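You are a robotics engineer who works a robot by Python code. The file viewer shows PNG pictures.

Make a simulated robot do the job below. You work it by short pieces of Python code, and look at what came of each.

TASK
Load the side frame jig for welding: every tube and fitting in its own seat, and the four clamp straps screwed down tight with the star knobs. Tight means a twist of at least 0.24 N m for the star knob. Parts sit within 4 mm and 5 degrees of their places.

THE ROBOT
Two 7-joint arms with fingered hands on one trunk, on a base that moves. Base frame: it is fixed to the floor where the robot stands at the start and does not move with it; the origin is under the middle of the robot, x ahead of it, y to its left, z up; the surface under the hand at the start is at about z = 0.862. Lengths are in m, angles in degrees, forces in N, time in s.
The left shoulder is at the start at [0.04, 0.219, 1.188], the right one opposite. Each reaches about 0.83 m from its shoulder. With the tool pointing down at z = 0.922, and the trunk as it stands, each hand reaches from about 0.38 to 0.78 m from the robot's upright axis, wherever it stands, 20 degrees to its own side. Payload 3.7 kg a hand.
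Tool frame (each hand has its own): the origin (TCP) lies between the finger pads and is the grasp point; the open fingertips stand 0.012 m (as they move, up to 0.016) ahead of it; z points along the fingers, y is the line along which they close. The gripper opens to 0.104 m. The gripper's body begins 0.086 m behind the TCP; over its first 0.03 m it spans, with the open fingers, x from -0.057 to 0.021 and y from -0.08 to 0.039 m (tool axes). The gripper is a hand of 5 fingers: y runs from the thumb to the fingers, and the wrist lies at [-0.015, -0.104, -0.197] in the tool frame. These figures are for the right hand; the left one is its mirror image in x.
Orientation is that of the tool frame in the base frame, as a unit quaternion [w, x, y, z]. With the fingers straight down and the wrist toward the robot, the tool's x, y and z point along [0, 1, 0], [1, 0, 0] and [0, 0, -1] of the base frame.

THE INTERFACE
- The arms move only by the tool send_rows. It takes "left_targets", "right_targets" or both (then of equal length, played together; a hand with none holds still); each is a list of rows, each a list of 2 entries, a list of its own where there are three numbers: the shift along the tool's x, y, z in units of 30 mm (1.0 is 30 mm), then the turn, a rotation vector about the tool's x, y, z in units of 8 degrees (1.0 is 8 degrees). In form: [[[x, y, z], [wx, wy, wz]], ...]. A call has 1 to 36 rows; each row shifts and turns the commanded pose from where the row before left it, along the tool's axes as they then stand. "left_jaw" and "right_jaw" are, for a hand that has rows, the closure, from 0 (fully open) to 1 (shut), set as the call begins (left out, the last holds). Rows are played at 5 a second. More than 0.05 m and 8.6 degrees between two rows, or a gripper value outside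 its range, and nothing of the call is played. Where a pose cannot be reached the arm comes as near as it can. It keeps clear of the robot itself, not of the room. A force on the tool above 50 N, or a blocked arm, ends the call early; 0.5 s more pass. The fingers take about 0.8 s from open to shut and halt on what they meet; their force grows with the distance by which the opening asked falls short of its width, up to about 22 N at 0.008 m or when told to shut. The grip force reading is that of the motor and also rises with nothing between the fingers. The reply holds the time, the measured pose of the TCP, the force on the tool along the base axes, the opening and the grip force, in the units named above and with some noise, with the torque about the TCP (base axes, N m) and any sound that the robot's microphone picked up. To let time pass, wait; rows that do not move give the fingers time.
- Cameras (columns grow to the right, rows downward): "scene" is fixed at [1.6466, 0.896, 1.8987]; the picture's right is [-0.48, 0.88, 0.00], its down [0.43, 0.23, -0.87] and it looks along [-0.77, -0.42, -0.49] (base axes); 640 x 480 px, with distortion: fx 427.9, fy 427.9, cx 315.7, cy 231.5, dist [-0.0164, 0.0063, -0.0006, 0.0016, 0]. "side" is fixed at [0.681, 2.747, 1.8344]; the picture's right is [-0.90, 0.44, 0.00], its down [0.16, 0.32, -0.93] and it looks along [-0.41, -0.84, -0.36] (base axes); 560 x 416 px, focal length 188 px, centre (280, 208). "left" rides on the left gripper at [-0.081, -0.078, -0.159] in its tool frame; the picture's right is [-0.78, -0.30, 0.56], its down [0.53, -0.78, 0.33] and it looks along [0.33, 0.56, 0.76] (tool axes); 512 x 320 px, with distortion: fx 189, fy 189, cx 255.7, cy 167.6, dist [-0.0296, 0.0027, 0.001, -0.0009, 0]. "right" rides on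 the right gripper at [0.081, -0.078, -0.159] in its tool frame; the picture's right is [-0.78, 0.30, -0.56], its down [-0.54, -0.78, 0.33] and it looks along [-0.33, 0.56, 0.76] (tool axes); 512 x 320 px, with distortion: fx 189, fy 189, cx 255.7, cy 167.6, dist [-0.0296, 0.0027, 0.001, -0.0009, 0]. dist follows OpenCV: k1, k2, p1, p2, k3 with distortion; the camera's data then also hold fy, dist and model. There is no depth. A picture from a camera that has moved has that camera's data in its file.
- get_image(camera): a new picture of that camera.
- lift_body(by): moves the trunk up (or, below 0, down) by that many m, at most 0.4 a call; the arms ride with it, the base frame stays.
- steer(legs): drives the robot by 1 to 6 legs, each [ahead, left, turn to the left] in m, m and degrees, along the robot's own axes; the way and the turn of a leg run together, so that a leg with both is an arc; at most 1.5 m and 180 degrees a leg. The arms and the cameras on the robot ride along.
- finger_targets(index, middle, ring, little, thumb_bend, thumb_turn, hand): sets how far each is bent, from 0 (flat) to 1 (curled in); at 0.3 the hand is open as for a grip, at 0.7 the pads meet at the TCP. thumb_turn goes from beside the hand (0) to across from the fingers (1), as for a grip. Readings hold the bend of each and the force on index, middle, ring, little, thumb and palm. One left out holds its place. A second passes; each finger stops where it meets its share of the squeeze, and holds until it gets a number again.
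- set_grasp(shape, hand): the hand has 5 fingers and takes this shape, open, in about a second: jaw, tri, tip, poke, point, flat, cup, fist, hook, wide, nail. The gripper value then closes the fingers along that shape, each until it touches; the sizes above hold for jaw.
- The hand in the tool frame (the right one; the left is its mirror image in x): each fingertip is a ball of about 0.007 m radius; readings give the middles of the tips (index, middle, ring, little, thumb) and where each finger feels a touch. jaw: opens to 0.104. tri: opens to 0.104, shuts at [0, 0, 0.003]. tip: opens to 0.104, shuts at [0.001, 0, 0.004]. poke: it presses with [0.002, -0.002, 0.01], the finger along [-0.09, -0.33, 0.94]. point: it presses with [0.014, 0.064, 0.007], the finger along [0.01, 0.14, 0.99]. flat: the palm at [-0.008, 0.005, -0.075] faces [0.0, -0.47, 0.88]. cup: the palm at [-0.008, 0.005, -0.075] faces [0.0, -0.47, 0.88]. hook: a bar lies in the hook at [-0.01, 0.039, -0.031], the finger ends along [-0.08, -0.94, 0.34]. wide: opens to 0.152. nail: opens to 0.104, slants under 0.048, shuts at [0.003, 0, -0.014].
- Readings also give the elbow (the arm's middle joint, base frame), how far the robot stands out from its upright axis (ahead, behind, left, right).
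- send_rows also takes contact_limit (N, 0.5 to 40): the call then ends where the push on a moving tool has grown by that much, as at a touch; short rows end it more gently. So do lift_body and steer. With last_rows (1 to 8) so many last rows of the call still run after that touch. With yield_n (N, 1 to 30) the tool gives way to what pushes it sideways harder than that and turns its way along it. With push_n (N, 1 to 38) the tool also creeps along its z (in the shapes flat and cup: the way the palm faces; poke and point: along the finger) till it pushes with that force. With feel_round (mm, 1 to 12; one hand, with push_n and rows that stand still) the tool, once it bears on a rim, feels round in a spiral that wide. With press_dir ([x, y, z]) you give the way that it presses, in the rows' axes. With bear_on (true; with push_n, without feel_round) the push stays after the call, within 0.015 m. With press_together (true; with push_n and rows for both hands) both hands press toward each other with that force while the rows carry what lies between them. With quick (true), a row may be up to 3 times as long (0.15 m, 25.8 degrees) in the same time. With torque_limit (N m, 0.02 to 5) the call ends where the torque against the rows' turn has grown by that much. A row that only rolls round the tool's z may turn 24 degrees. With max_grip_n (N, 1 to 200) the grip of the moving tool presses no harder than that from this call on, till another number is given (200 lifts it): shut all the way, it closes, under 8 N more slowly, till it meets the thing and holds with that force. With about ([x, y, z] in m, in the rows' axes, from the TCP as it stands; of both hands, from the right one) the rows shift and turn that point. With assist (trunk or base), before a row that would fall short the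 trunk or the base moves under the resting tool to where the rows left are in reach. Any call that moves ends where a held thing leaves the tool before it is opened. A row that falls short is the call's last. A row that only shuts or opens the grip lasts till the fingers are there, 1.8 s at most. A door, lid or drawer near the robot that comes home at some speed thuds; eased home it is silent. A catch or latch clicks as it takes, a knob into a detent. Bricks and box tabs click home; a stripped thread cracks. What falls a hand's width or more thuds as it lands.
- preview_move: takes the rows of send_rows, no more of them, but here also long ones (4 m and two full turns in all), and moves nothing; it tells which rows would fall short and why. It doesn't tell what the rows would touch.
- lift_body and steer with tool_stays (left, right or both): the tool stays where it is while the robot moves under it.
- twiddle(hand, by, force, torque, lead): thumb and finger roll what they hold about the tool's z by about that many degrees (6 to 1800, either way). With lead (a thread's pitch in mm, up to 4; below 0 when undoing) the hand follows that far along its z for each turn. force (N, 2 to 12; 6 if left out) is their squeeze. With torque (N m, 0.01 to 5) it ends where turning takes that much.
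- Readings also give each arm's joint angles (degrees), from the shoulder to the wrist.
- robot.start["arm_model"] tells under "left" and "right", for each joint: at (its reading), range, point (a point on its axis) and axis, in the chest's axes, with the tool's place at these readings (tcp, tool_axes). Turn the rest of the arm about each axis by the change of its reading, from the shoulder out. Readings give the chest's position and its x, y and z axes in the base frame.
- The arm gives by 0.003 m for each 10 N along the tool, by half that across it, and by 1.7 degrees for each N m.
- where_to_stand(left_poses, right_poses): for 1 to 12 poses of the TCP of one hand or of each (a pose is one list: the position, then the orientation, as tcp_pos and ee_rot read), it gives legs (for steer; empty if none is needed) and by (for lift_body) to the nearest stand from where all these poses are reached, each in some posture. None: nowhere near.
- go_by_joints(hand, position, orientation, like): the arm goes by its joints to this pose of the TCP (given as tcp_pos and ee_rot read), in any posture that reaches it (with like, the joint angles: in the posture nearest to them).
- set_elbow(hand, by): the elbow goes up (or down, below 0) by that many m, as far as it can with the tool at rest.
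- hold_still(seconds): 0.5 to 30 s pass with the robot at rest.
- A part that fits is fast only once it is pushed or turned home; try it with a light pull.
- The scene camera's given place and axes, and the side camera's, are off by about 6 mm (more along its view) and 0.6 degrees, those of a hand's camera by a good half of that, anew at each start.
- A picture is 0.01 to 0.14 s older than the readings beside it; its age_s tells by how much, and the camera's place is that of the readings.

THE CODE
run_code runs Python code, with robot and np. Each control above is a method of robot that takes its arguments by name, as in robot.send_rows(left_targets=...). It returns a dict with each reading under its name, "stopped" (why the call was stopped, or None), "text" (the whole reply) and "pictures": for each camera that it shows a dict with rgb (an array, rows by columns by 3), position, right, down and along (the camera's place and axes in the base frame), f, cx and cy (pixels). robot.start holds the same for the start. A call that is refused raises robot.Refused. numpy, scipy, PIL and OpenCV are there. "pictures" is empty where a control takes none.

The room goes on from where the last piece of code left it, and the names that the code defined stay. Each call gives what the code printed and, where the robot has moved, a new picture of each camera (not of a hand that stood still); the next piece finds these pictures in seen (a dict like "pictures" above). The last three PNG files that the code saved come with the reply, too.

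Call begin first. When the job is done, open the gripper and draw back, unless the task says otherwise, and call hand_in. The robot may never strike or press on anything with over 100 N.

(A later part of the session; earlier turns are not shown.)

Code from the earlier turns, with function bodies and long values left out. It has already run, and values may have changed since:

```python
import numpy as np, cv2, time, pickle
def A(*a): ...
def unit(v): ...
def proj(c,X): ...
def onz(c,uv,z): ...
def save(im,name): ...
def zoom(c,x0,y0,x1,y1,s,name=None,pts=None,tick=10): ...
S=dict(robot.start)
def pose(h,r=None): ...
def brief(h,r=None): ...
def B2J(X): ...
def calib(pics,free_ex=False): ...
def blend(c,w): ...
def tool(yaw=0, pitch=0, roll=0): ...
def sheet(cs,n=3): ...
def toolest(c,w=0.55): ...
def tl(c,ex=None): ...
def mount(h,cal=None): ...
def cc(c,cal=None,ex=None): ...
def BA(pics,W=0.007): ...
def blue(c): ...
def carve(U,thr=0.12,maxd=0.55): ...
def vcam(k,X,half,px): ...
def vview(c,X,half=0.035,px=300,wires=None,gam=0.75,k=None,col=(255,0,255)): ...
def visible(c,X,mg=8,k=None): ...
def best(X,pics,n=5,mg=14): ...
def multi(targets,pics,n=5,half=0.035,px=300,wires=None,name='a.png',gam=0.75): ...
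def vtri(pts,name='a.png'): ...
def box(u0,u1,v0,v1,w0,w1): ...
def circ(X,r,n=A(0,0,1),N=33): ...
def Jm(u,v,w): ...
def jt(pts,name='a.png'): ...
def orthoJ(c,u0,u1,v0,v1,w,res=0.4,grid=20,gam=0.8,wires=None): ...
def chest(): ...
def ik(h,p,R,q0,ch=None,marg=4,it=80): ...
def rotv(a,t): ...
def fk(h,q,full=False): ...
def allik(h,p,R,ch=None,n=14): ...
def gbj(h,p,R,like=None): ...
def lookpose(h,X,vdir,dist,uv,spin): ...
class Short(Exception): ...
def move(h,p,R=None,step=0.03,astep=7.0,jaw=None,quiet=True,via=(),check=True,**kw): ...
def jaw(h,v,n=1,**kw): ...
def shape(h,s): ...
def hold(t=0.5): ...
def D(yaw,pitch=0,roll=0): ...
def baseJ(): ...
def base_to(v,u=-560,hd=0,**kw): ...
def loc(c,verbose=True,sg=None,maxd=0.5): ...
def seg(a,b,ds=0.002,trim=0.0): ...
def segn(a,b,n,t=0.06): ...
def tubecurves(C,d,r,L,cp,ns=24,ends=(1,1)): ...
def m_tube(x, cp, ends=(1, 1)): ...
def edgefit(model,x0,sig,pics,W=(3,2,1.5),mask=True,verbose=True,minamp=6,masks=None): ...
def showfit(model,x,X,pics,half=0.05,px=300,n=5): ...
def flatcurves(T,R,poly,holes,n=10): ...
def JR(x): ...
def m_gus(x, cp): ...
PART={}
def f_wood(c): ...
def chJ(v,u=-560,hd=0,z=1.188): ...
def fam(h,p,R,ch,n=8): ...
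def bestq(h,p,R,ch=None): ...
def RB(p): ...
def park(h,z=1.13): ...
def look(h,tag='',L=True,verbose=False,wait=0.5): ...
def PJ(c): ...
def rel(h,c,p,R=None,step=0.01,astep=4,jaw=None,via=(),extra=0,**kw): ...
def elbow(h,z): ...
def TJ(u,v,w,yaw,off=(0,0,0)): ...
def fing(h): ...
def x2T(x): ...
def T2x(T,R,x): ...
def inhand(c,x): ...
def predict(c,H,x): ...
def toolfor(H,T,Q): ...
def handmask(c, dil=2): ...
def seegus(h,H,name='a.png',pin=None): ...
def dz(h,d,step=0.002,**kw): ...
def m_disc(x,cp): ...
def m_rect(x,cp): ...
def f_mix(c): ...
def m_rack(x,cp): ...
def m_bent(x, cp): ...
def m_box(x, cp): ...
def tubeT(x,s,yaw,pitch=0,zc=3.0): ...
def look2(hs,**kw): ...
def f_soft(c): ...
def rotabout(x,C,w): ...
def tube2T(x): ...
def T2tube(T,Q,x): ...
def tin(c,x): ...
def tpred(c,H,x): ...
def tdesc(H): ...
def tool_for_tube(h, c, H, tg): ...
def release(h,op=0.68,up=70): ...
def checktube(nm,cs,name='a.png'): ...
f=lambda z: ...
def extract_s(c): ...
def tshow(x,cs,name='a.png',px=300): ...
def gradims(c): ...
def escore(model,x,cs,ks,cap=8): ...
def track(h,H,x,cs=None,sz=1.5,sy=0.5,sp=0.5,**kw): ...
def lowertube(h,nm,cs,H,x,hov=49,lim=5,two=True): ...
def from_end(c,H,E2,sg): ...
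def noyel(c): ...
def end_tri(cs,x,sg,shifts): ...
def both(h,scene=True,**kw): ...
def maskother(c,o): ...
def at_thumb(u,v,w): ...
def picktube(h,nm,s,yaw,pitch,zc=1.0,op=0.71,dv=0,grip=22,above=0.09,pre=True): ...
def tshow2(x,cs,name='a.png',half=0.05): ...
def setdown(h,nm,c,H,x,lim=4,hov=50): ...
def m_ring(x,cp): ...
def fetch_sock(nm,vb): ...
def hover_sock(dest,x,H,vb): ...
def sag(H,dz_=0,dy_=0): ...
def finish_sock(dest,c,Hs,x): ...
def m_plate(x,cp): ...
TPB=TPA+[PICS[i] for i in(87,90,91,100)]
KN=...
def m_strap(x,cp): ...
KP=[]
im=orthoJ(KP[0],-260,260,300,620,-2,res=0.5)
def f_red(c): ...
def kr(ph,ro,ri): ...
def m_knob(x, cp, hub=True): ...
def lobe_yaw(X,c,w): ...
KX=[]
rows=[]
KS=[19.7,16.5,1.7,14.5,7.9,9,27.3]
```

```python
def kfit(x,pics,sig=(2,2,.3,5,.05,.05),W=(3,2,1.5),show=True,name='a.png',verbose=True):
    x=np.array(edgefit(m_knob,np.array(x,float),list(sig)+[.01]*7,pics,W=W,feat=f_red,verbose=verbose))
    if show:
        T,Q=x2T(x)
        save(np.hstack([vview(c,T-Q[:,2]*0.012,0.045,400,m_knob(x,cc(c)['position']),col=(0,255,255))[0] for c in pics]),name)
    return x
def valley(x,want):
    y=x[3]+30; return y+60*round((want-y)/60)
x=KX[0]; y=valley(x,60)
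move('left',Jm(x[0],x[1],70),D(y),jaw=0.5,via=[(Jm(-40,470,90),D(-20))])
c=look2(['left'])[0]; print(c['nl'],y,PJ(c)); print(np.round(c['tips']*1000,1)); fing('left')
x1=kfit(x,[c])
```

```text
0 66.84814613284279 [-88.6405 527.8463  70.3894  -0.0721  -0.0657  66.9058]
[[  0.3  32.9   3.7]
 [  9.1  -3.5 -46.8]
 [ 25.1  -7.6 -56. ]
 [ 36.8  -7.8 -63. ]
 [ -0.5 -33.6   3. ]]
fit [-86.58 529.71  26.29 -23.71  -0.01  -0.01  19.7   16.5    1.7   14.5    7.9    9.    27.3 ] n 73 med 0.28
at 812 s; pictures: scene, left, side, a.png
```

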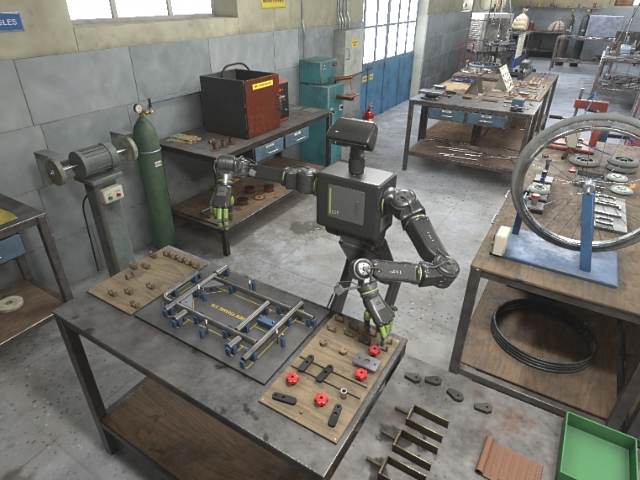

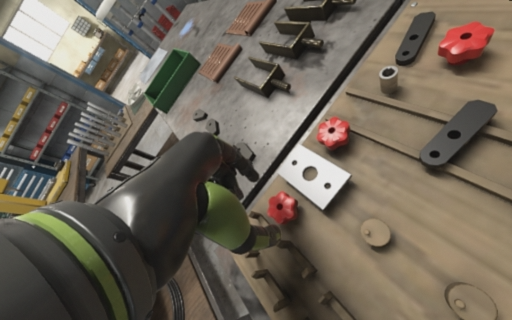

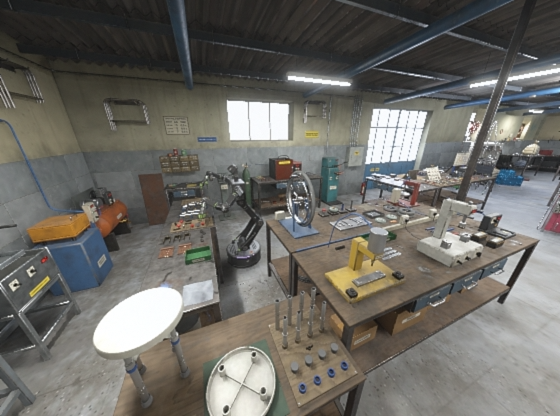

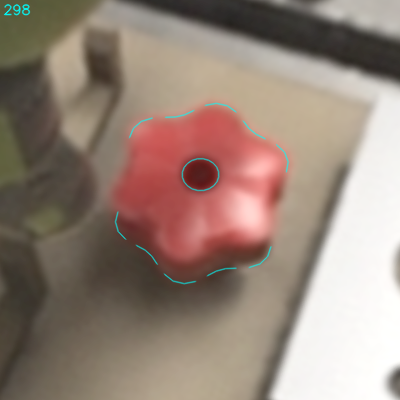

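```python
x0=x1.copy(); x0[2]=25.2; x1=kfit(x0,[c],show=False)
jaw('left',0.55,2)
r=rel('left',c,Jm(x1[0],x1[1],20.7),D(valley(x1,60)),step=0.008,contact_limit=4)
print(brief('left'))
if not r['stopped']:
    jaw('left',1.0,6,max_grip_n=7); print(brief('left')); print(np.round(np.array(S['left_fingertips'])*1000,1))
    c1=look2(['left'])[0]; print(PJ(c1)); x2=kfit(x1,[c1],name='b.png')
    dz('left',45,0.008)
    c2=look2(['left'])[0]; print(PJ(c2),brief('left'))
    H=inhand(c1,x2); x3=kfit(predict(c2,H,x2),[c2],sig=(2,2,1,5,4,4)); H3=inhand(c2,x3); print(H[0]*1000,H3[0]*1000)
```

```text
fit [-86.81 530.35  25.13 -23.42  -0.01  -0.01  19.7   16.5    1.7   14.5    7.9    9.    27.3 ] n 73 med 0.23
left p=[0.6458 0.5845 0.8833] z=[ 0.  0. -1.] y=[0.451 0.892 0.   ] F=[-0.6, 0.3, 0.5] T=[0.01, 0.0, 0.01] open=0.0470 grip=0.0 stop=None
left p=[0.6457 0.5843 0.8833] z=[ 0.  0. -1.] y=[0.451 0.892 0.   ] F=[-0.2, 0.2, 0.6] T=[0.01, 0.0, 0.03] open=0.0002 grip=6.8 stop=None
[[ -1.5   1.8   4. ]
 [  9.7  -2.8 -53.6]
 [ 24.5  -5.6 -61. ]
 [ 35.7  -7.2 -67.1]
 [  0.2  -8.2   4.7]]
[-85.9529 530.135   21.2667   0.0715   0.0323  66.5255]
fit [-88.26 531.85  25.17 -21.49  -0.01  -0.01  19.7   16.5    1.7   14.5    7.9    9.    27.3 ] n 16 med 0.01
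[-87.2933 531.0585  65.2629   0.0231   0.0773  66.5038] left p=[0.6432 0.5855 0.9274] z=[ 0.  0. -1.] y=[0.451 0.892 0.   ] F=[0.1, -0.1, 0.3] T=[0.0, 0.0, -0.01] open=0.0002 grip=6.6 stop=None
fit [-89.36 533.07  69.2  -21.48  -0.01   0.44  19.7   16.5    1.7   14.5    7.9    9.    27.3 ] n 16 med 0.00
[ 2.8036  0.6554 -3.8974] [ 2.6971  1.0199 -3.9368]
at 825 s; pictures: scene, left, side, b.png, a.png
```

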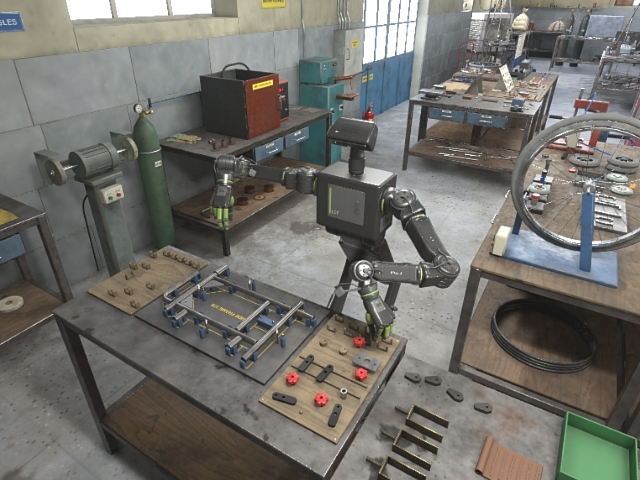

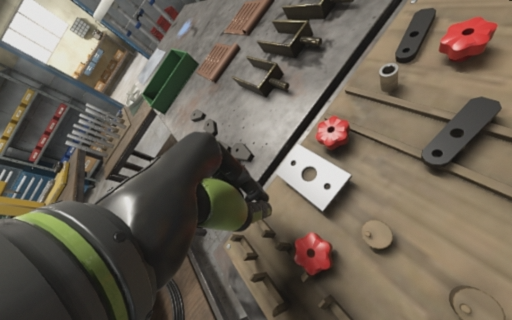

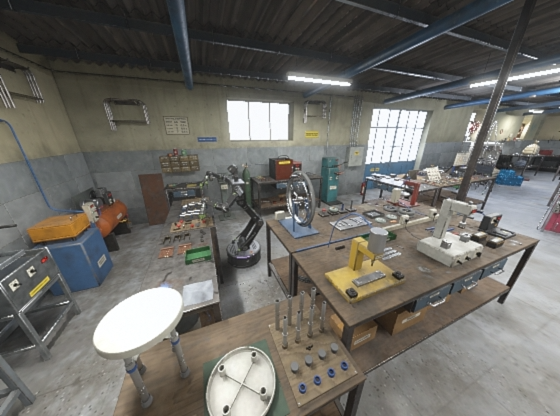

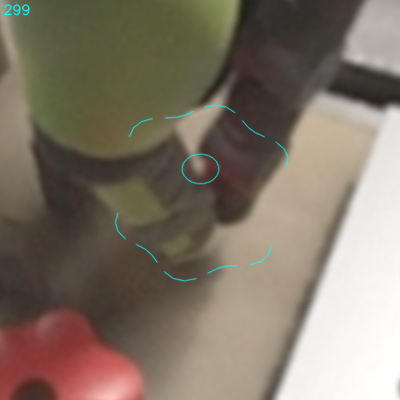

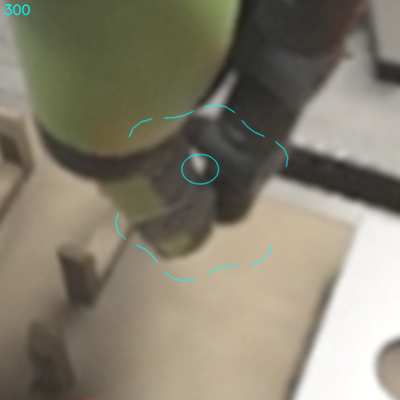

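```python
jaw('left',0.5,3)
X=onz(cc(c2),(313,252),Jm(0,0,25)[2]); Xj=B2J(X)*1000; print(Xj)
move('left',Jm(-60,490,80),D(10))
c3=look2(['left'])[0]; print(c3['nl'])
y=np.degrees(np.angle(sum(lobe_yaw(Xj,c,18) for c in [c2,c3])))/6
x4=kfit([Xj[0],Xj[1],24.9,y,0,0,*KS],[c1,c2,c3],sig=(3,3,2,6,3,3))
save(sheet([c,c1],2) if False else np.hstack([zoom(c,200,130,380,300,4),zoom(c1,200,130,380,300,4)]),'b.png')
```

```text
[-94.615  470.1499  25.    ]
16
fit [-95.75 471.35  26.94 -20.68  -1.15  -0.79  19.7   16.5    1.7   14.5    7.9    9.    27.3 ] n 181 med 0.42
at 829 s; pictures: scene, left, side, a.png, b.png
```

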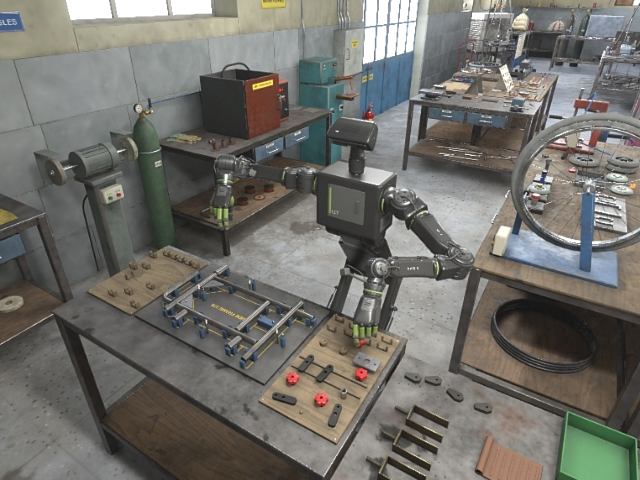

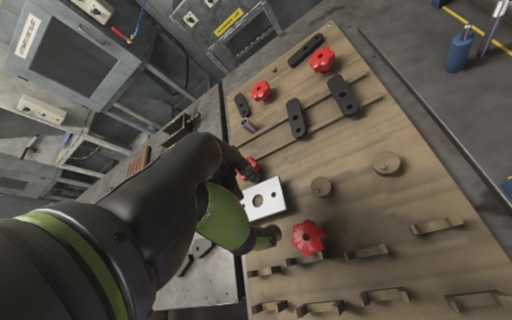

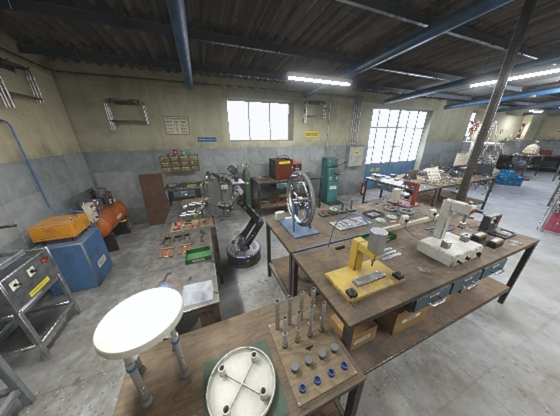

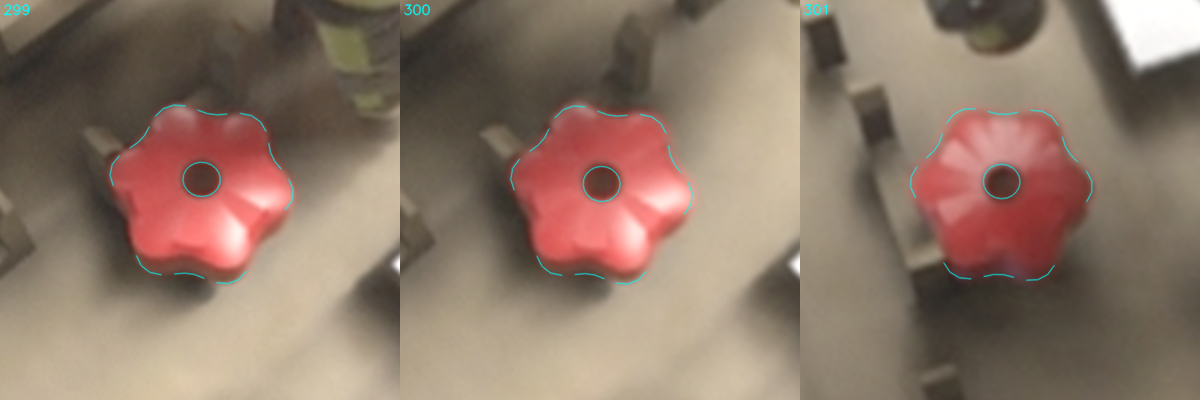

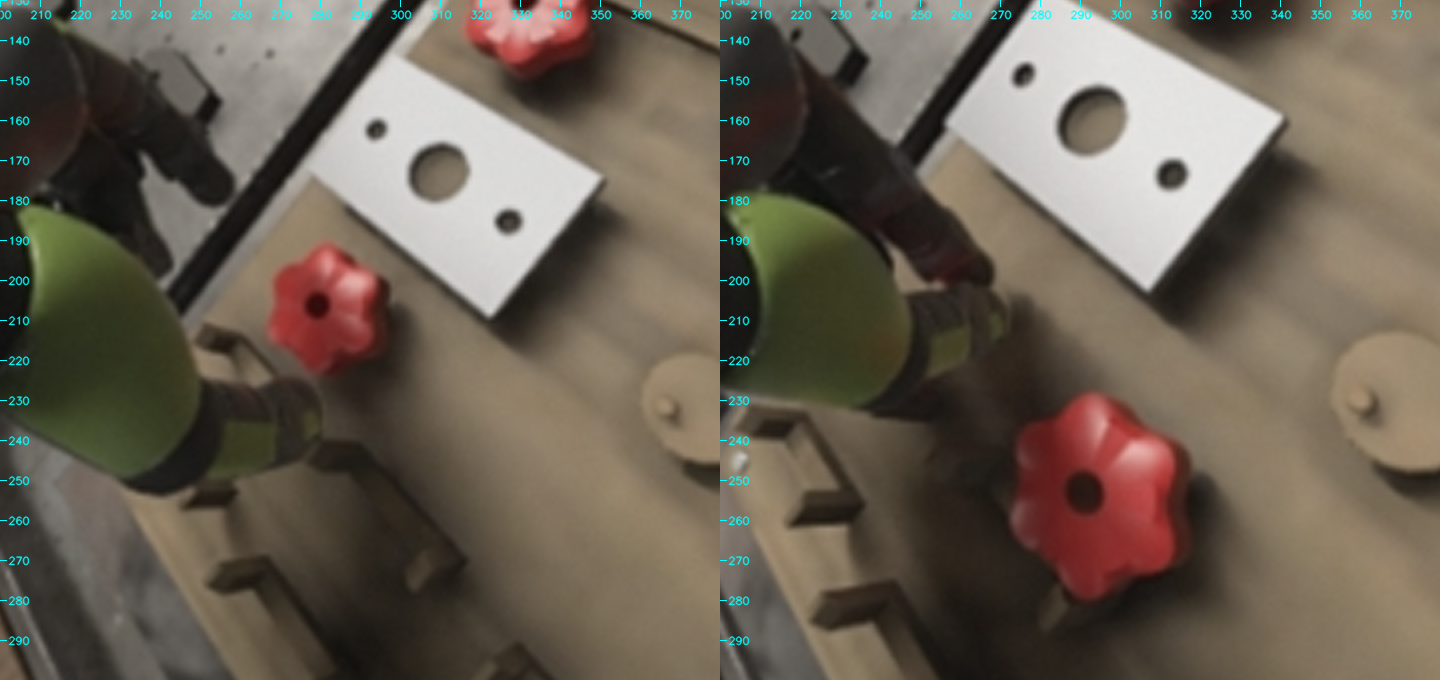

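```python
KX[0]=x4.copy(); KX[0][2]=25.5; KX[0][4:6]=0
shape('left','tri')
x=KX[1]; y=valley(x,60)
move('left',Jm(x[0],x[1],70),D(y),jaw=0.5)
c=look2(['left'])[0]; print(c['nl'],y,PJ(c)); print(np.round(c['tips']*1000,1))
x0=x.copy(); x0[2]=25.0; x1=kfit(x0,[c],show=False)
r=rel('left',c,Jm(x1[0],x1[1],20.7),D(valley(x1,60)),step=0.008,contact_limit=3)
print(brief('left'))
c1=look2(['left'])[0]; print(PJ(c1)); x2=kfit(x1,[c1],name='b.png'); print(inhand(c1,x2)[0]*1000)
print([k for k in S if 'left' in k])
```

```text
0 57.05823280395519 [ 24.4461 538.5679  71.9727   0.0198   0.0937  56.5211]
[[ -9.3  32.2   4.4]
 [  9.5  33.5   4.6]
 [ 25.1  -7.4 -56.2]
 [ 36.   -9.3 -62.6]
 [ -0.7 -34.2   3.1]]
fit [ 25.25 540.26  24.97  26.74   0.04   0.01  19.7   16.5    1.7   14.5    7.9    9.    27.3 ] n 74 med 0.17
left p=[0.7566 0.5873 0.8816] z=[-0.001 -0.002 -1.   ] y=[ 0.591  0.807 -0.002] F=[0.3, 0.4, -0.8] T=[-0.03, -0.03, -0.01] open=0.0518 grip=0.0 stop=None
[ 24.9369 539.6222  19.0538  -0.0213   0.0879  57.1163]
fit [ 25.28 539.21  24.91  26.88   0.04   0.01  19.7   16.5    1.7   14.5    7.9    9.    27.3 ] n 58 med 0.25
[-0.5118 -0.1715 -5.8535]
['left_tcp_pos', 'left_ee_rot', 'left_wrist_force', 'left_torque', 'left_opening', 'left_grip_force', 'left_shape', 'left_bend', 'left_finger forces', 'left_fingertips', 'left_joint angles', 'left_elbow', 'trunk travel left (down, up)', 'left_mean force', "left joints allow a turn about the tool's z of", 'left_touch', 'stopped in row 9 (left hand)', 'stopped in row 10 (left hand)', 'stopped in row 11 (left hand)', 'stopped in row 8 (left hand)']
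at 836 s; pictures: scene, left, side, b.png
```

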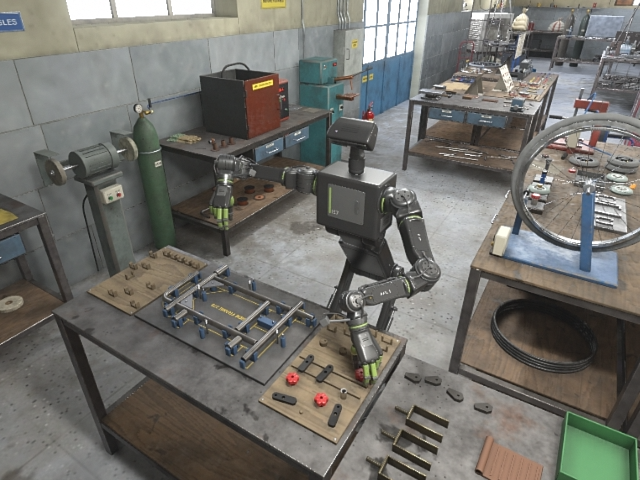

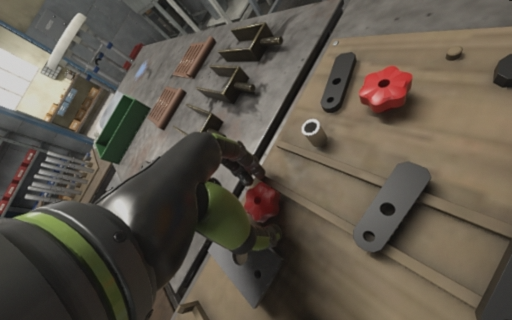

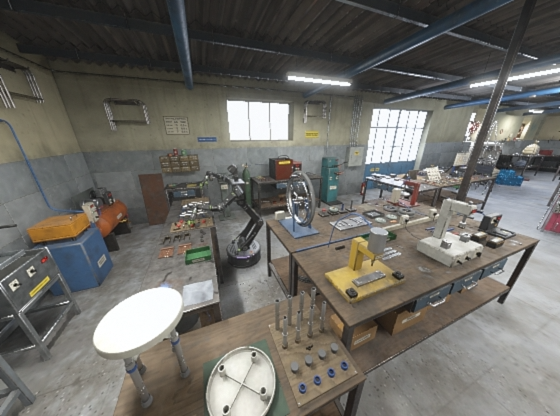

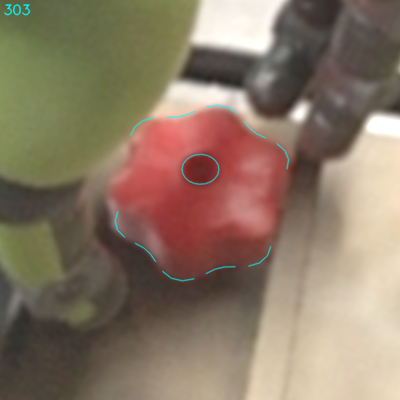

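```python
dz('left',1.7,0.002)
ims=[]
for op in (43,39.5,36,32.5):
    jaw('left',1-op/104,3,max_grip_n=10)
    c=look2(['left'])[0]
    print(op,S['left_opening'],S['left_grip_force'],S['left_finger forces'],np.round(c['tips'][[0,1,4]]*1000,1).tolist())
    x=kfit(x2,[c],show=False,sig=(2,2,.3,5,2,2)); print(np.round(inhand(c,x)[0]*1000,1))
    ims.append(vview(c,Jm(x2[0],x2[1],15),0.045,380,m_knob(x,cc(c)['position']),col=(0,255,255))[0])
    if S['left_finger forces'][4]>4: break
save(np.hstack(ims),'a.png')
```

```text
43 0.0434 0.1 [0.0, 0.0, 0.1, 0.0, 0.0, 0.0] [[-9.0, 29.4, 4.2], [9.3, 29.1, 3.8], [-0.4, -29.7, 3.1]]
fit [ 26.11 539.62  24.86  27.6   -0.23  -1.07  19.7   16.5    1.7   14.5    7.9    9.    27.3 ] n 55 med 0.20
[-0.2 -0.3 -3.9]
39.5 0.0384 0.1 [0.0, 0.0, 0.0, 0.0, 0.0, 0.0] [[-8.2, 27.3, 4.1], [8.8, 27.3, 3.6], [-0.5, -28.4, 3.2]]
fit [ 27.42 541.05  24.89  27.1   -0.58  -0.17  19.7   16.5    1.7   14.5    7.9    9.    27.3 ] n 52 med 0.17
[-0.5  1.6 -3.9]
36 0.0357 0.1 [0.1, 0.0, 0.0, 0.0, 0.0, 0.1] [[-8.6, 25.0, 3.9], [8.9, 24.8, 3.8], [0.1, -25.8, 2.6]]
fit [ 27.06 540.88  24.88  27.72  -0.19  -0.5   19.7   16.5    1.7   14.5    7.9    9.    27.3 ] n 49 med 0.17
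[-0.3  1.3 -3.9]
32.5 0.0334 0.1 [0.1, 0.1, 0.0, 0.0, 0.1, 0.0] [[-9.2, 23.9, 4.0], [8.8, 24.2, 3.5], [0.1, -24.9, 2.6]]
fit [ 26.52 540.39  24.89  27.82   0.04  -0.57  19.7   16.5    1.7   14.5    7.9    9.    27.3 ] n 48 med 0.16
[-0.2  0.5 -3.8]
at 842 s; pictures: scene, left, side, a.png
```

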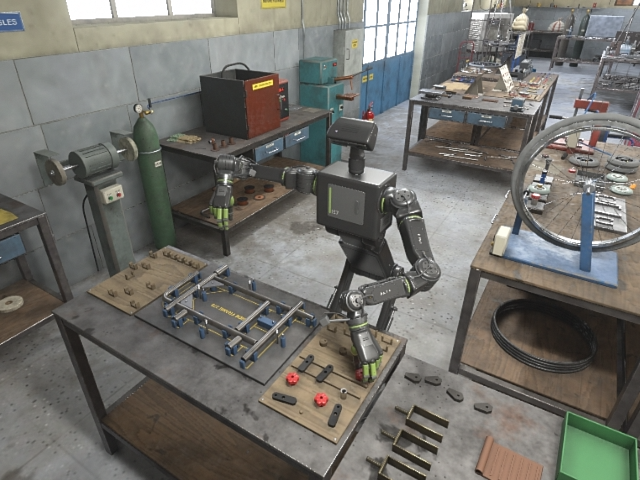

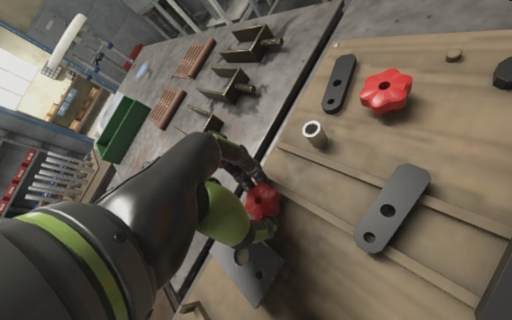

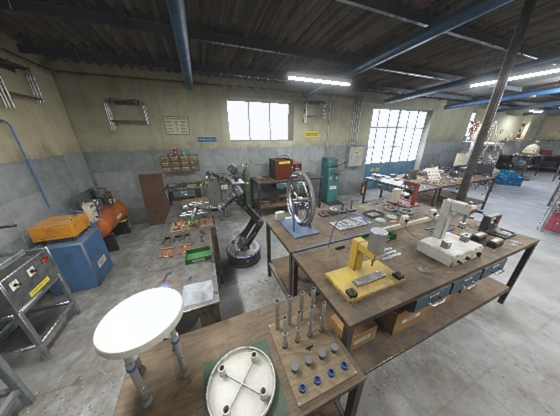

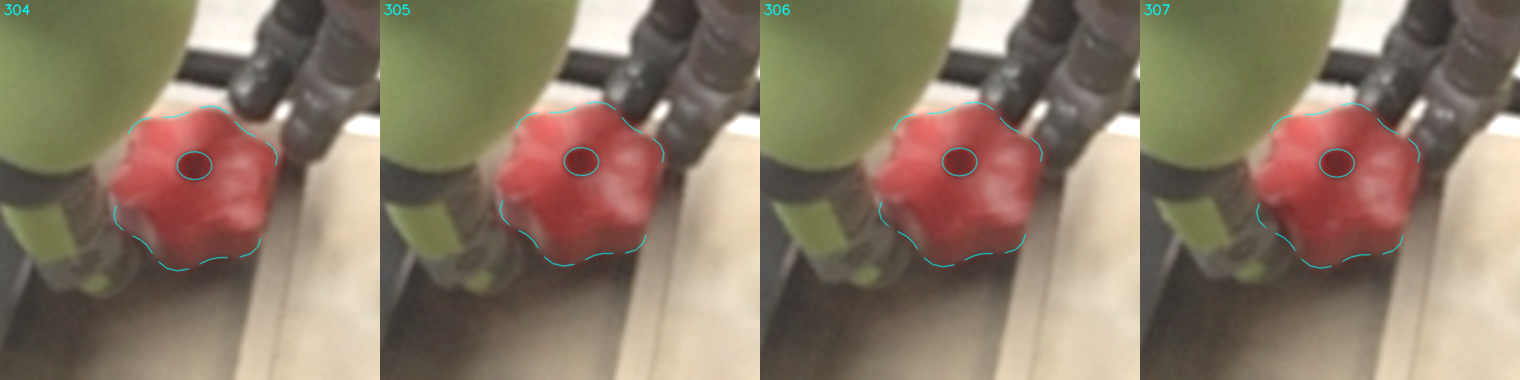

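```python
ims=[]
for op in (29,25.5):
    jaw('left',1-op/104,3,max_grip_n=10)
    c=look2(['left'])[0]
    print(op,S['left_opening'],S['left_grip_force'],S['left_finger forces'],np.round(c['tips'][[0,1,4]]*1000,1).tolist(),S.get('left_touch'))
    x=kfit(x2,[c],show=False,sig=(2,2,.3,5,2,2)); print(np.round(inhand(c,x)[0]*1000,1))
    ims.append(vview(c,Jm(x2[0],x2[1],15),0.045,500,m_knob(x,cc(c)['position']),col=(0,255,255))[0])
    if S['left_finger forces'][4]>6: break
save(np.hstack(ims),'a.png')
```

```text
29 0.0302 2.3 [1.5, 1.5, 0.0, 0.0, 2.9, 0.0] [[-9.5, 21.9, 5.0], [8.8, 21.6, 3.9], [0.4, -22.6, 2.8]] [[-0.0079, 0.0164, 0.0044], [0.0086, 0.0177, 0.0048], None, None, [-0.0003, -0.018, 0.003]]
fit [ 26.76 540.38  24.89  27.84  -0.27  -0.42  19.7   16.5    1.7   14.5    7.9    9.    27.3 ] n 42 med 0.18
[-0.2  0.6 -3.8]
25.5 0.0281 6.9 [3.9, 4.3, 0.1, 0.0, 8.0, 0.0] [[-9.5, 21.9, 5.0], [8.8, 21.6, 3.9], [0.2, -22.1, 3.7]] [[-0.0088, 0.0165, 0.0043], [0.0079, 0.0175, 0.0045], None, None, [0.0003, -0.0169, 0.0035]]
fit [ 25.28 539.21  24.91  26.88   0.04   0.01  19.7   16.5    1.7   14.5    7.9    9.    27.3 ] n 39 med 0.27
[ 0.3 -1.1 -3.8]
at 846 s; pictures: scene, left, side, a.png
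```

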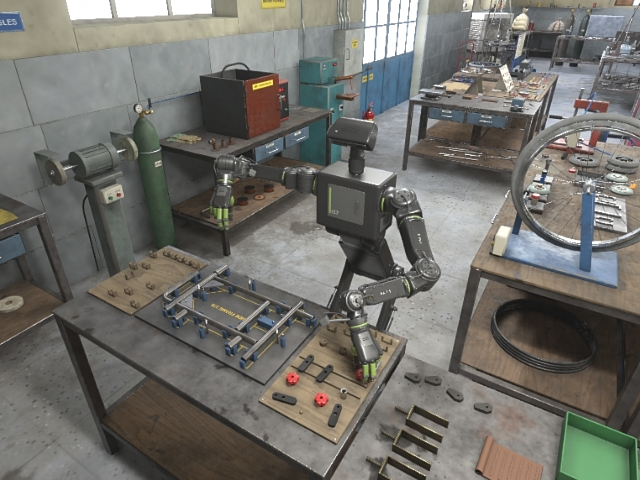

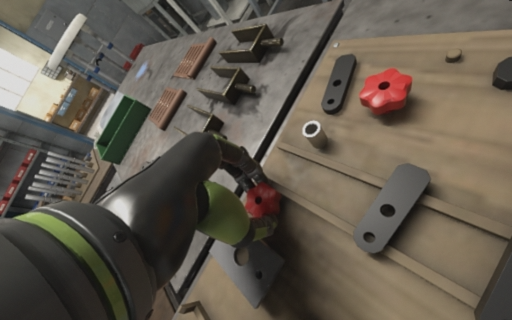

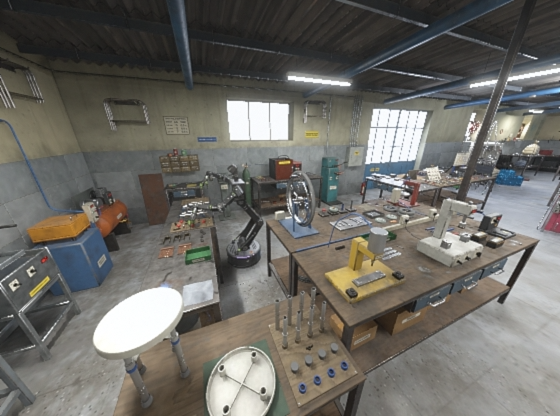

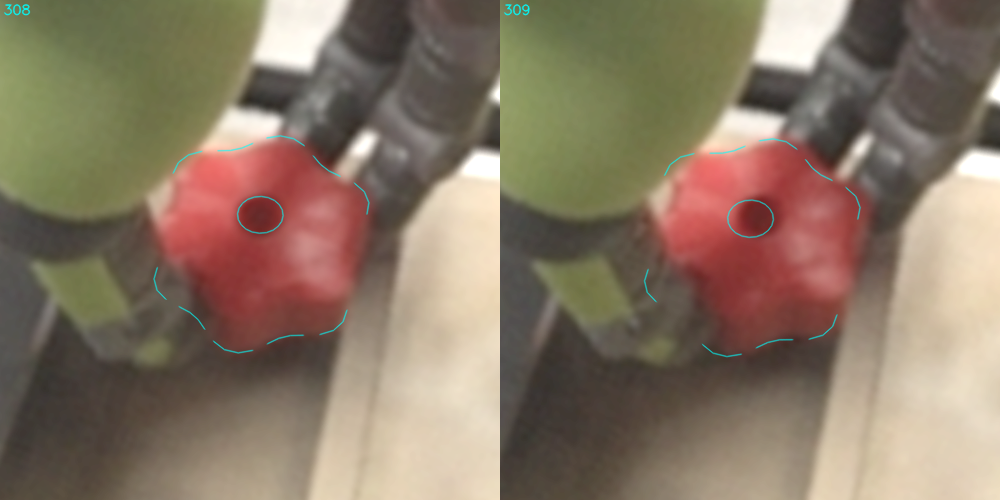

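```python
def m_knob(x,cp,hub=True):
    ro,ri,z1,z2,d,rh,H=x[6:13]; Q=JR(x); T=Jm(*x[:3]); cl=Q.T@(cp-T)*1000; out=[]; N=7
    for k in range(12):
        ph=np.radians(30*k+np.linspace(-13,13,N)); r=kr(ph,ro,ri); p=np.c_[r*np.cos(ph),r*np.sin(ph)]
        n=A(np.cos(np.radians(30*k)),np.sin(np.radians(30*k)),0); d_=unit(cl-A(*(n[:2]*18),-8)); s=n@d_
        hz=np.hypot(d_[0],d_[1])
        if k%2 and abs(s)<0.6*hz and hz>0.25: continue
        if s<-0.04: out.append(np.c_[p,np.full(N,-z1)])
        elif s>0.04: out.append(np.c_[p,np.full(N,-z2)])
    a=np.linspace(0,2*np.pi,33); out.append(np.c_[d/2*np.cos(a),d/2*np.sin(a),0*a])
    if hub:
        a0=np.arctan2(cl[1],cl[0]); tn=np.hypot(*cl[:2])/max(cl[2]+20,1e-3)
        if tn>1.15: a=a0+np.radians(np.linspace(-45,45,11)); out.append(np.c_[rh*np.cos(a),rh*np.sin(a),np.full(11,-H)])
    return [o/1000@Q.T+T for o in out]
x=kfit(x2,[c],show=False,sig=(2,2,.3,5,2,2)); H=inhand(c,x); print(H[0]*1000)
dz('left',50,0.008); print(brief('left'),S['left_finger forces'])
move('left',Jm(5,403,50),D(57),via=[(Jm(10,430,72),D(57))])
c=look2(['left'])[0]; x=kfit(predict(c,H,x),[c],sig=(1,1,.5,4,2,2)); H=inhand(c,x); print(H[0]*1000,PJ(c))
r=dz('left',-25,0.008,contact_limit=3)
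r=dz('left',-9,0.0015,contact_limit=2); print(r['stopped'],np.round(B2J(pose('left')[0])*1000,1))
```

```text
fit [ 25.28 539.21  24.91  26.88   0.04   0.01  19.7   16.5    1.7   14.5    7.9    9.    27.3 ] n 54 med 0.36
[ 0.2988 -1.1004 -3.8053]
left p=[0.7563 0.5886 0.9334] z=[-0.001 -0.002 -1.   ] y=[ 0.591  0.807 -0.002] F=[0.1, 0.3, -0.2] T=[-0.01, -0.01, 0.0] open=0.0289 grip=9.0 stop=None [4.5, 4.3, 0.0, 0.0, 8.7, 0.0]
fit [  5.42 401.28  54.27  26.9    0.22  -0.35  19.7   16.5    1.7   14.5    7.9    9.    27.3 ] n 57 med 0.51
[-0.0283 -0.6616 -4.2372] [  5.746  401.8496  50.0325  -0.0407   0.1101  57.1196]
stopped in row 5 (left hand): the force on the tool changed by as much as was asked; the commanded pose now lies on the row's line, as far along as the tool got [  6.9 401.7  20.3]
at 853 s; pictures: scene, left, side, a.png
```

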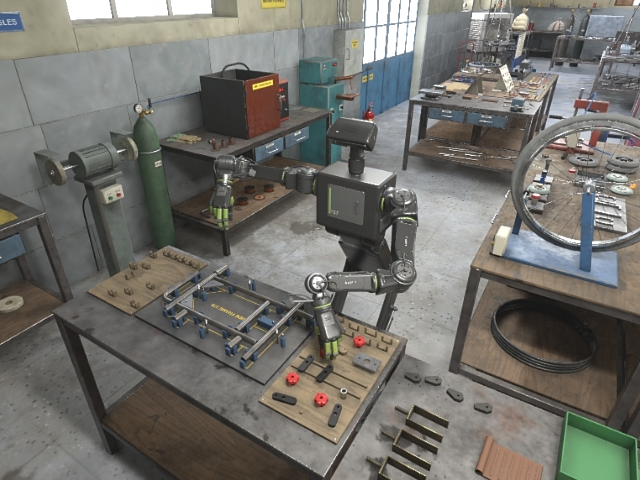

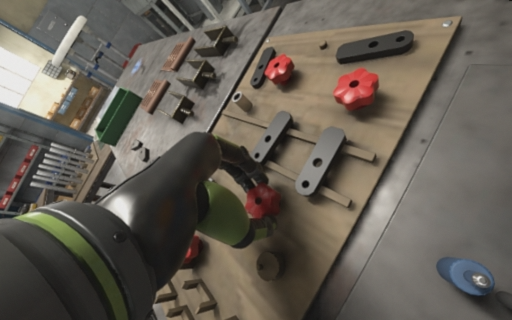

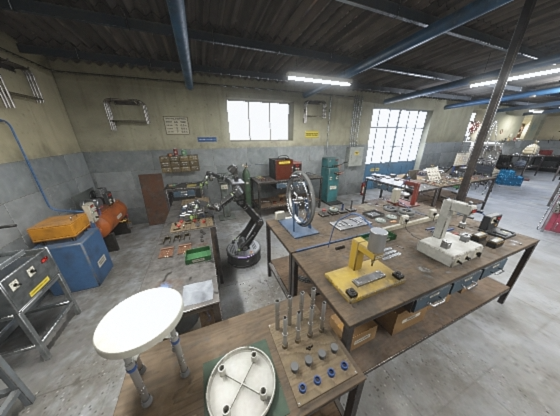

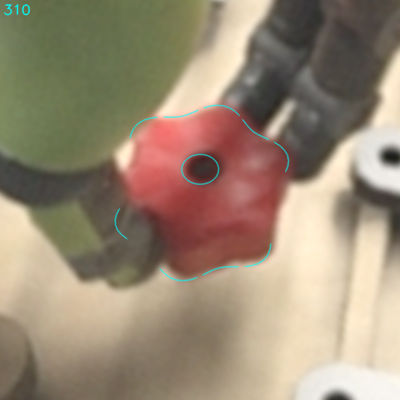

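```python
jaw('left',1-37/104,3); release('left',1-46/104,55)
c=look2(['left'])[0]
KX[1]=kfit([6,402,24.9,27,0,0,*KS],[c],show=False)
print(PART['plate'])
P0=PART['plate']
move('left',Jm(P0[0],P0[1],65),D(0),jaw=0.32,via=[(Jm(0,440,85),D(40))])
c=look2(['left'])[0]; print(c['nl'],PJ(c)); print(np.round(c['tips']*1000,1))
xp=np.array(edgefit(m_plate,np.array(P0,float),[2,2,.3,2,.05,.05]+[.01]*(len(P0)-6),[c],W=(3,2,1.5)))
save(vview(c,Jm(*xp[:3]),0.07,600,m_plate(xp,cc(c)['position']))[0],'a.png')
```

```text
fit [  5.18 402.4   24.82  25.96   0.    -0.    19.7   16.5    1.7   14.5    7.9    9.    27.3 ] n 115 med 0.19
[-32.6396 530.311   17.094    0.1649   0.       0.      80.2345  50.1061  19.0805  53.9043   7.0098]
0 [-30.981  528.2806  65.5701   0.1634  -0.0988  -0.142 ]
[[ -8.9  42.    4. ]
 [  9.2  42.    4. ]
 [ 25.2  -7.1 -56. ]
 [ 36.3  -7.2 -61.7]
 [ -0.7 -43.9   3.1]]
fit [-31.97 530.15  17.02   0.13  -0.    -0.    80.23  50.11  19.08  53.9    7.01] n 126 med 0.31
at 863 s; pictures: scene, left, side, a.png
```

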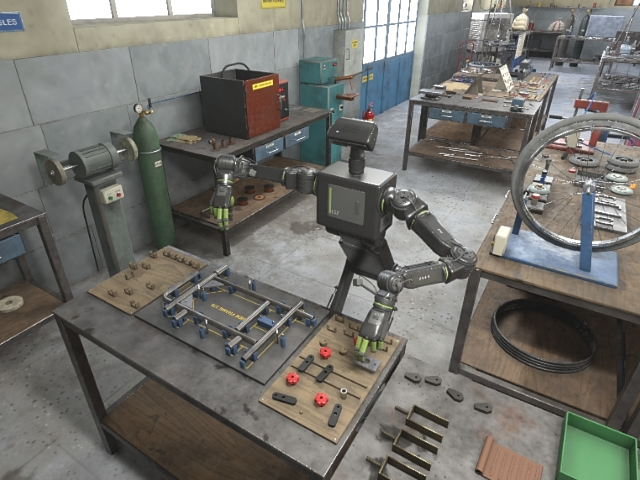

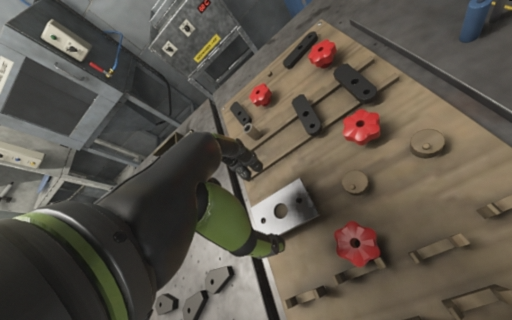

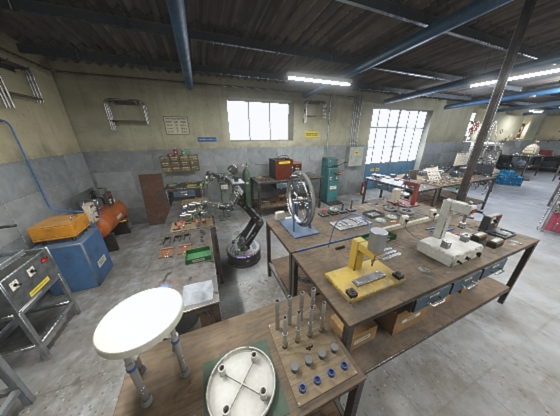

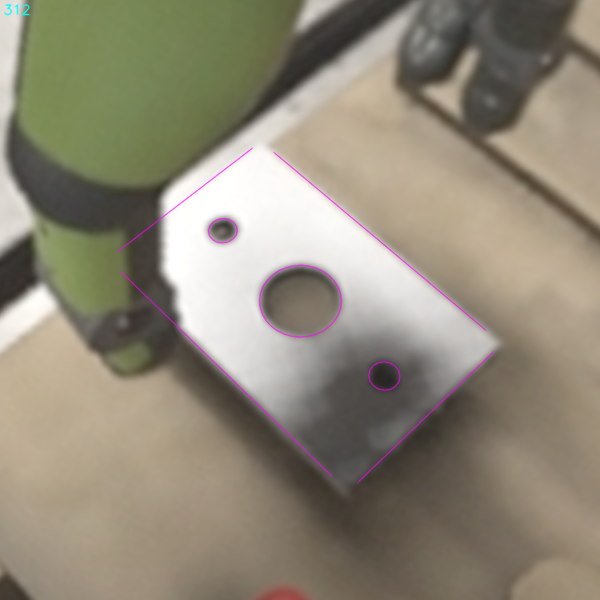

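```python
def pfit(x,pics,sig=(2,2,.3,2,.05,.05),show=True,name='a.png',W=(3,2,1.5),feat=None):
    x=np.array(edgefit(m_plate,np.array(x,float),list(sig)+[.01]*5,pics,W=W,feat=feat))
    if show: save(np.hstack([vview(c,Jm(*x[:3]),0.07,600,m_plate(x,cc(c)['position']))[0] for c in pics]),name)
    return x
r=rel('left',c,Jm(xp[0],xp[1],18.3),D(xp[3]),step=0.008,contact_limit=3)
c1=look2(['left'])[0]; x1=pfit(xp,[c1],show=False); H=inhand(c1,x1); print(H[0]*1000,PJ(c1))
e=H[0]*1000-A(0,0,0.8)
if np.abs(e).max()>0.7:
    P,R=tl(c1); rel('left',c1,P+R@e/1000,R,step=0.002)
jaw('left',1-54/104,3,max_grip_n=13); jaw('left',1-47/104,3); jaw('left',1-42/104,3)
print(brief('left'),S['left_finger forces'],S.get('left_touch'))
c1=look2(['left'])[0]; x1=pfit(x1,[c1],name='b.png'); H=inhand(c1,x1); print(H[0]*1000,PJ(c1))
```

```text
fit [-31.49 529.89  16.91   0.24  -0.    -0.    80.23  50.11  19.08  53.9    7.01] n 90 med 0.29
[-0.2221 -0.524   0.5593] [-30.97   530.1117  17.4704   0.1656  -0.0638  -0.1418]
left p=[0.6997 0.5809 0.8802] z=[ 0.001  0.001 -1.   ] y=[ 0.998 -0.061  0.001] F=[-0.2, 0.0, -1.1] T=[0.0, -0.02, 0.04] open=0.0445 grip=7.4 stop=None [4.8, 4.1, 0.1, 0.0, 8.7, 0.0] [[-0.009, 0.0259, 0.0037], [0.0088, 0.0251, 0.0045], None, None, [0.001, -0.0245, 0.0025]]
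fit [-30.38 529.95  16.78   0.55  -0.01  -0.    80.23  50.11  19.08  53.9    7.01] n 83 med 0.30
[-0.4364  0.8458  0.6082] [-31.2257 530.3825  17.3881   0.1731  -0.0689  -0.1346]
at 870 s; pictures: scene, left, side, b.png
```

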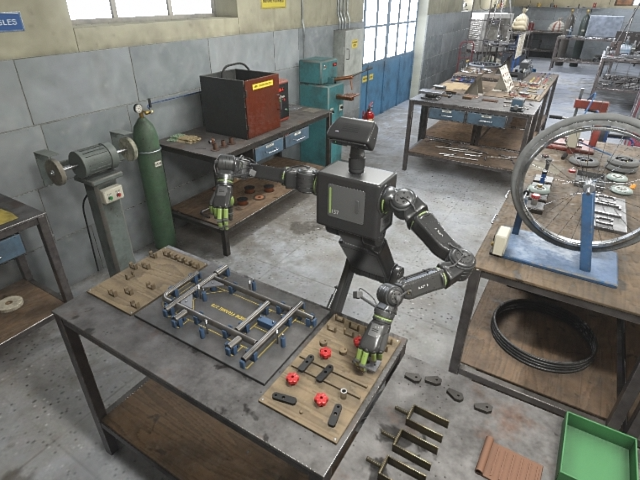

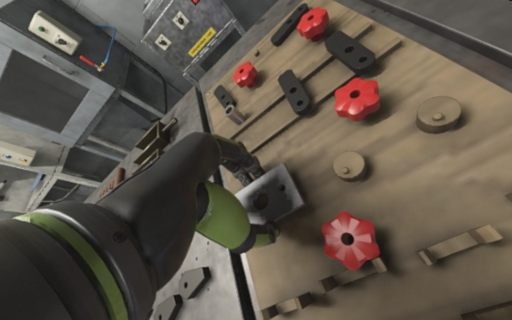

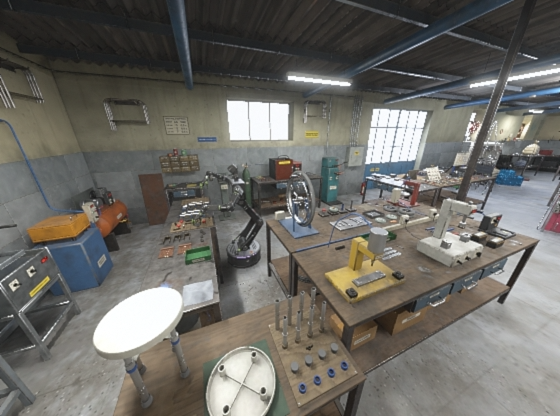

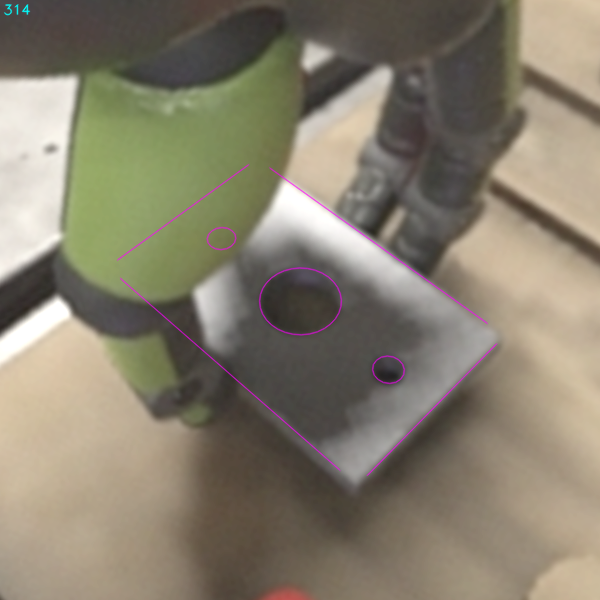

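```python
jaw('left',1-38/104,3,max_grip_n=13); print(S['left_finger forces'])
r=dz('left',16,0.003,contact_limit=6); print(r['stopped'],brief('left'))
r=dz('left',50,0.008); print(brief('left'),S['left_finger forces'],S.get('left_touch'))
c2=look2(['left'])[0]; x2=pfit(predict(c2,H,x1),[c2],sig=(1.5,1.5,.7,2,2,2)); H2=inhand(c2,x2); print(H2[0]*1000,PJ(c2))
for v,u,hd in [(0,-590,0),(-60,-590,0),(50,-590,0),(-100,-570,0)]:
    print(v,hd,bestq('left',Jm(-12,153,33),D(0),chJ(v,u,hd)),bestq('right',Jm(-12,60,60),D(70),chJ(v,u,hd)))
```

```text
[6.1, 5.9, 0.1, 0.1, 12.3, 0.0]
None left p=[0.6995 0.5818 0.8974] z=[ 0.004 -0.004 -1.   ] y=[ 0.998 -0.061  0.004] F=[-0.2, 0.7, -2.2] T=[-0.02, 0.0, 0.0] open=0.0444 grip=12.9 stop=None
left p=[0.6988 0.5814 0.9471] z=[ 0.004 -0.004 -1.   ] y=[ 0.998 -0.061  0.004] F=[0.1, 1.3, -1.7] T=[0.01, -0.03, -0.01] open=0.0441 grip=13.5 stop=None [6.2, 5.8, 0.0, 0.2, 12.0, 0.1] [[-0.008, 0.026, 0.0038], [0.0088, 0.0257, 0.0042], None, None, [0.0004, -0.024, 0.0033]]
fit [-32.49 528.91  82.82  -0.56  -7.62  -3.85  80.23  50.11  19.08  53.9    7.01] n 78 med 0.66
[-1.5852 -0.0206  1.5781] [-32.4771 530.5023  84.3885  -0.1784  -0.2365  -0.1265]
0 0 (50, [77, 38, -89, 94, 46, -65, 66], 1.13) (33, [82, 10, -90, 60, 99, -51, -26], 1.15)
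-60 0 (49, [83, 46, -98, 95, 51, -57, 63], 1.16) (22, [80, -1, -86, 50, 94, -53, -25], 1.14)
50 0 (50, [82, 31, -97, 92, 47, -65, 74], 1.15) (41, [82, 18, -90, 66, 101, -51, -28], 1.15)
-100 0 (45, [58, 51, -64, 99, 44, -67, 48], 1.08) (18, [82, -5, -90, 49, 95, -50, -20], 1.15)
at 875 s; pictures: scene, left, side, a.png
```

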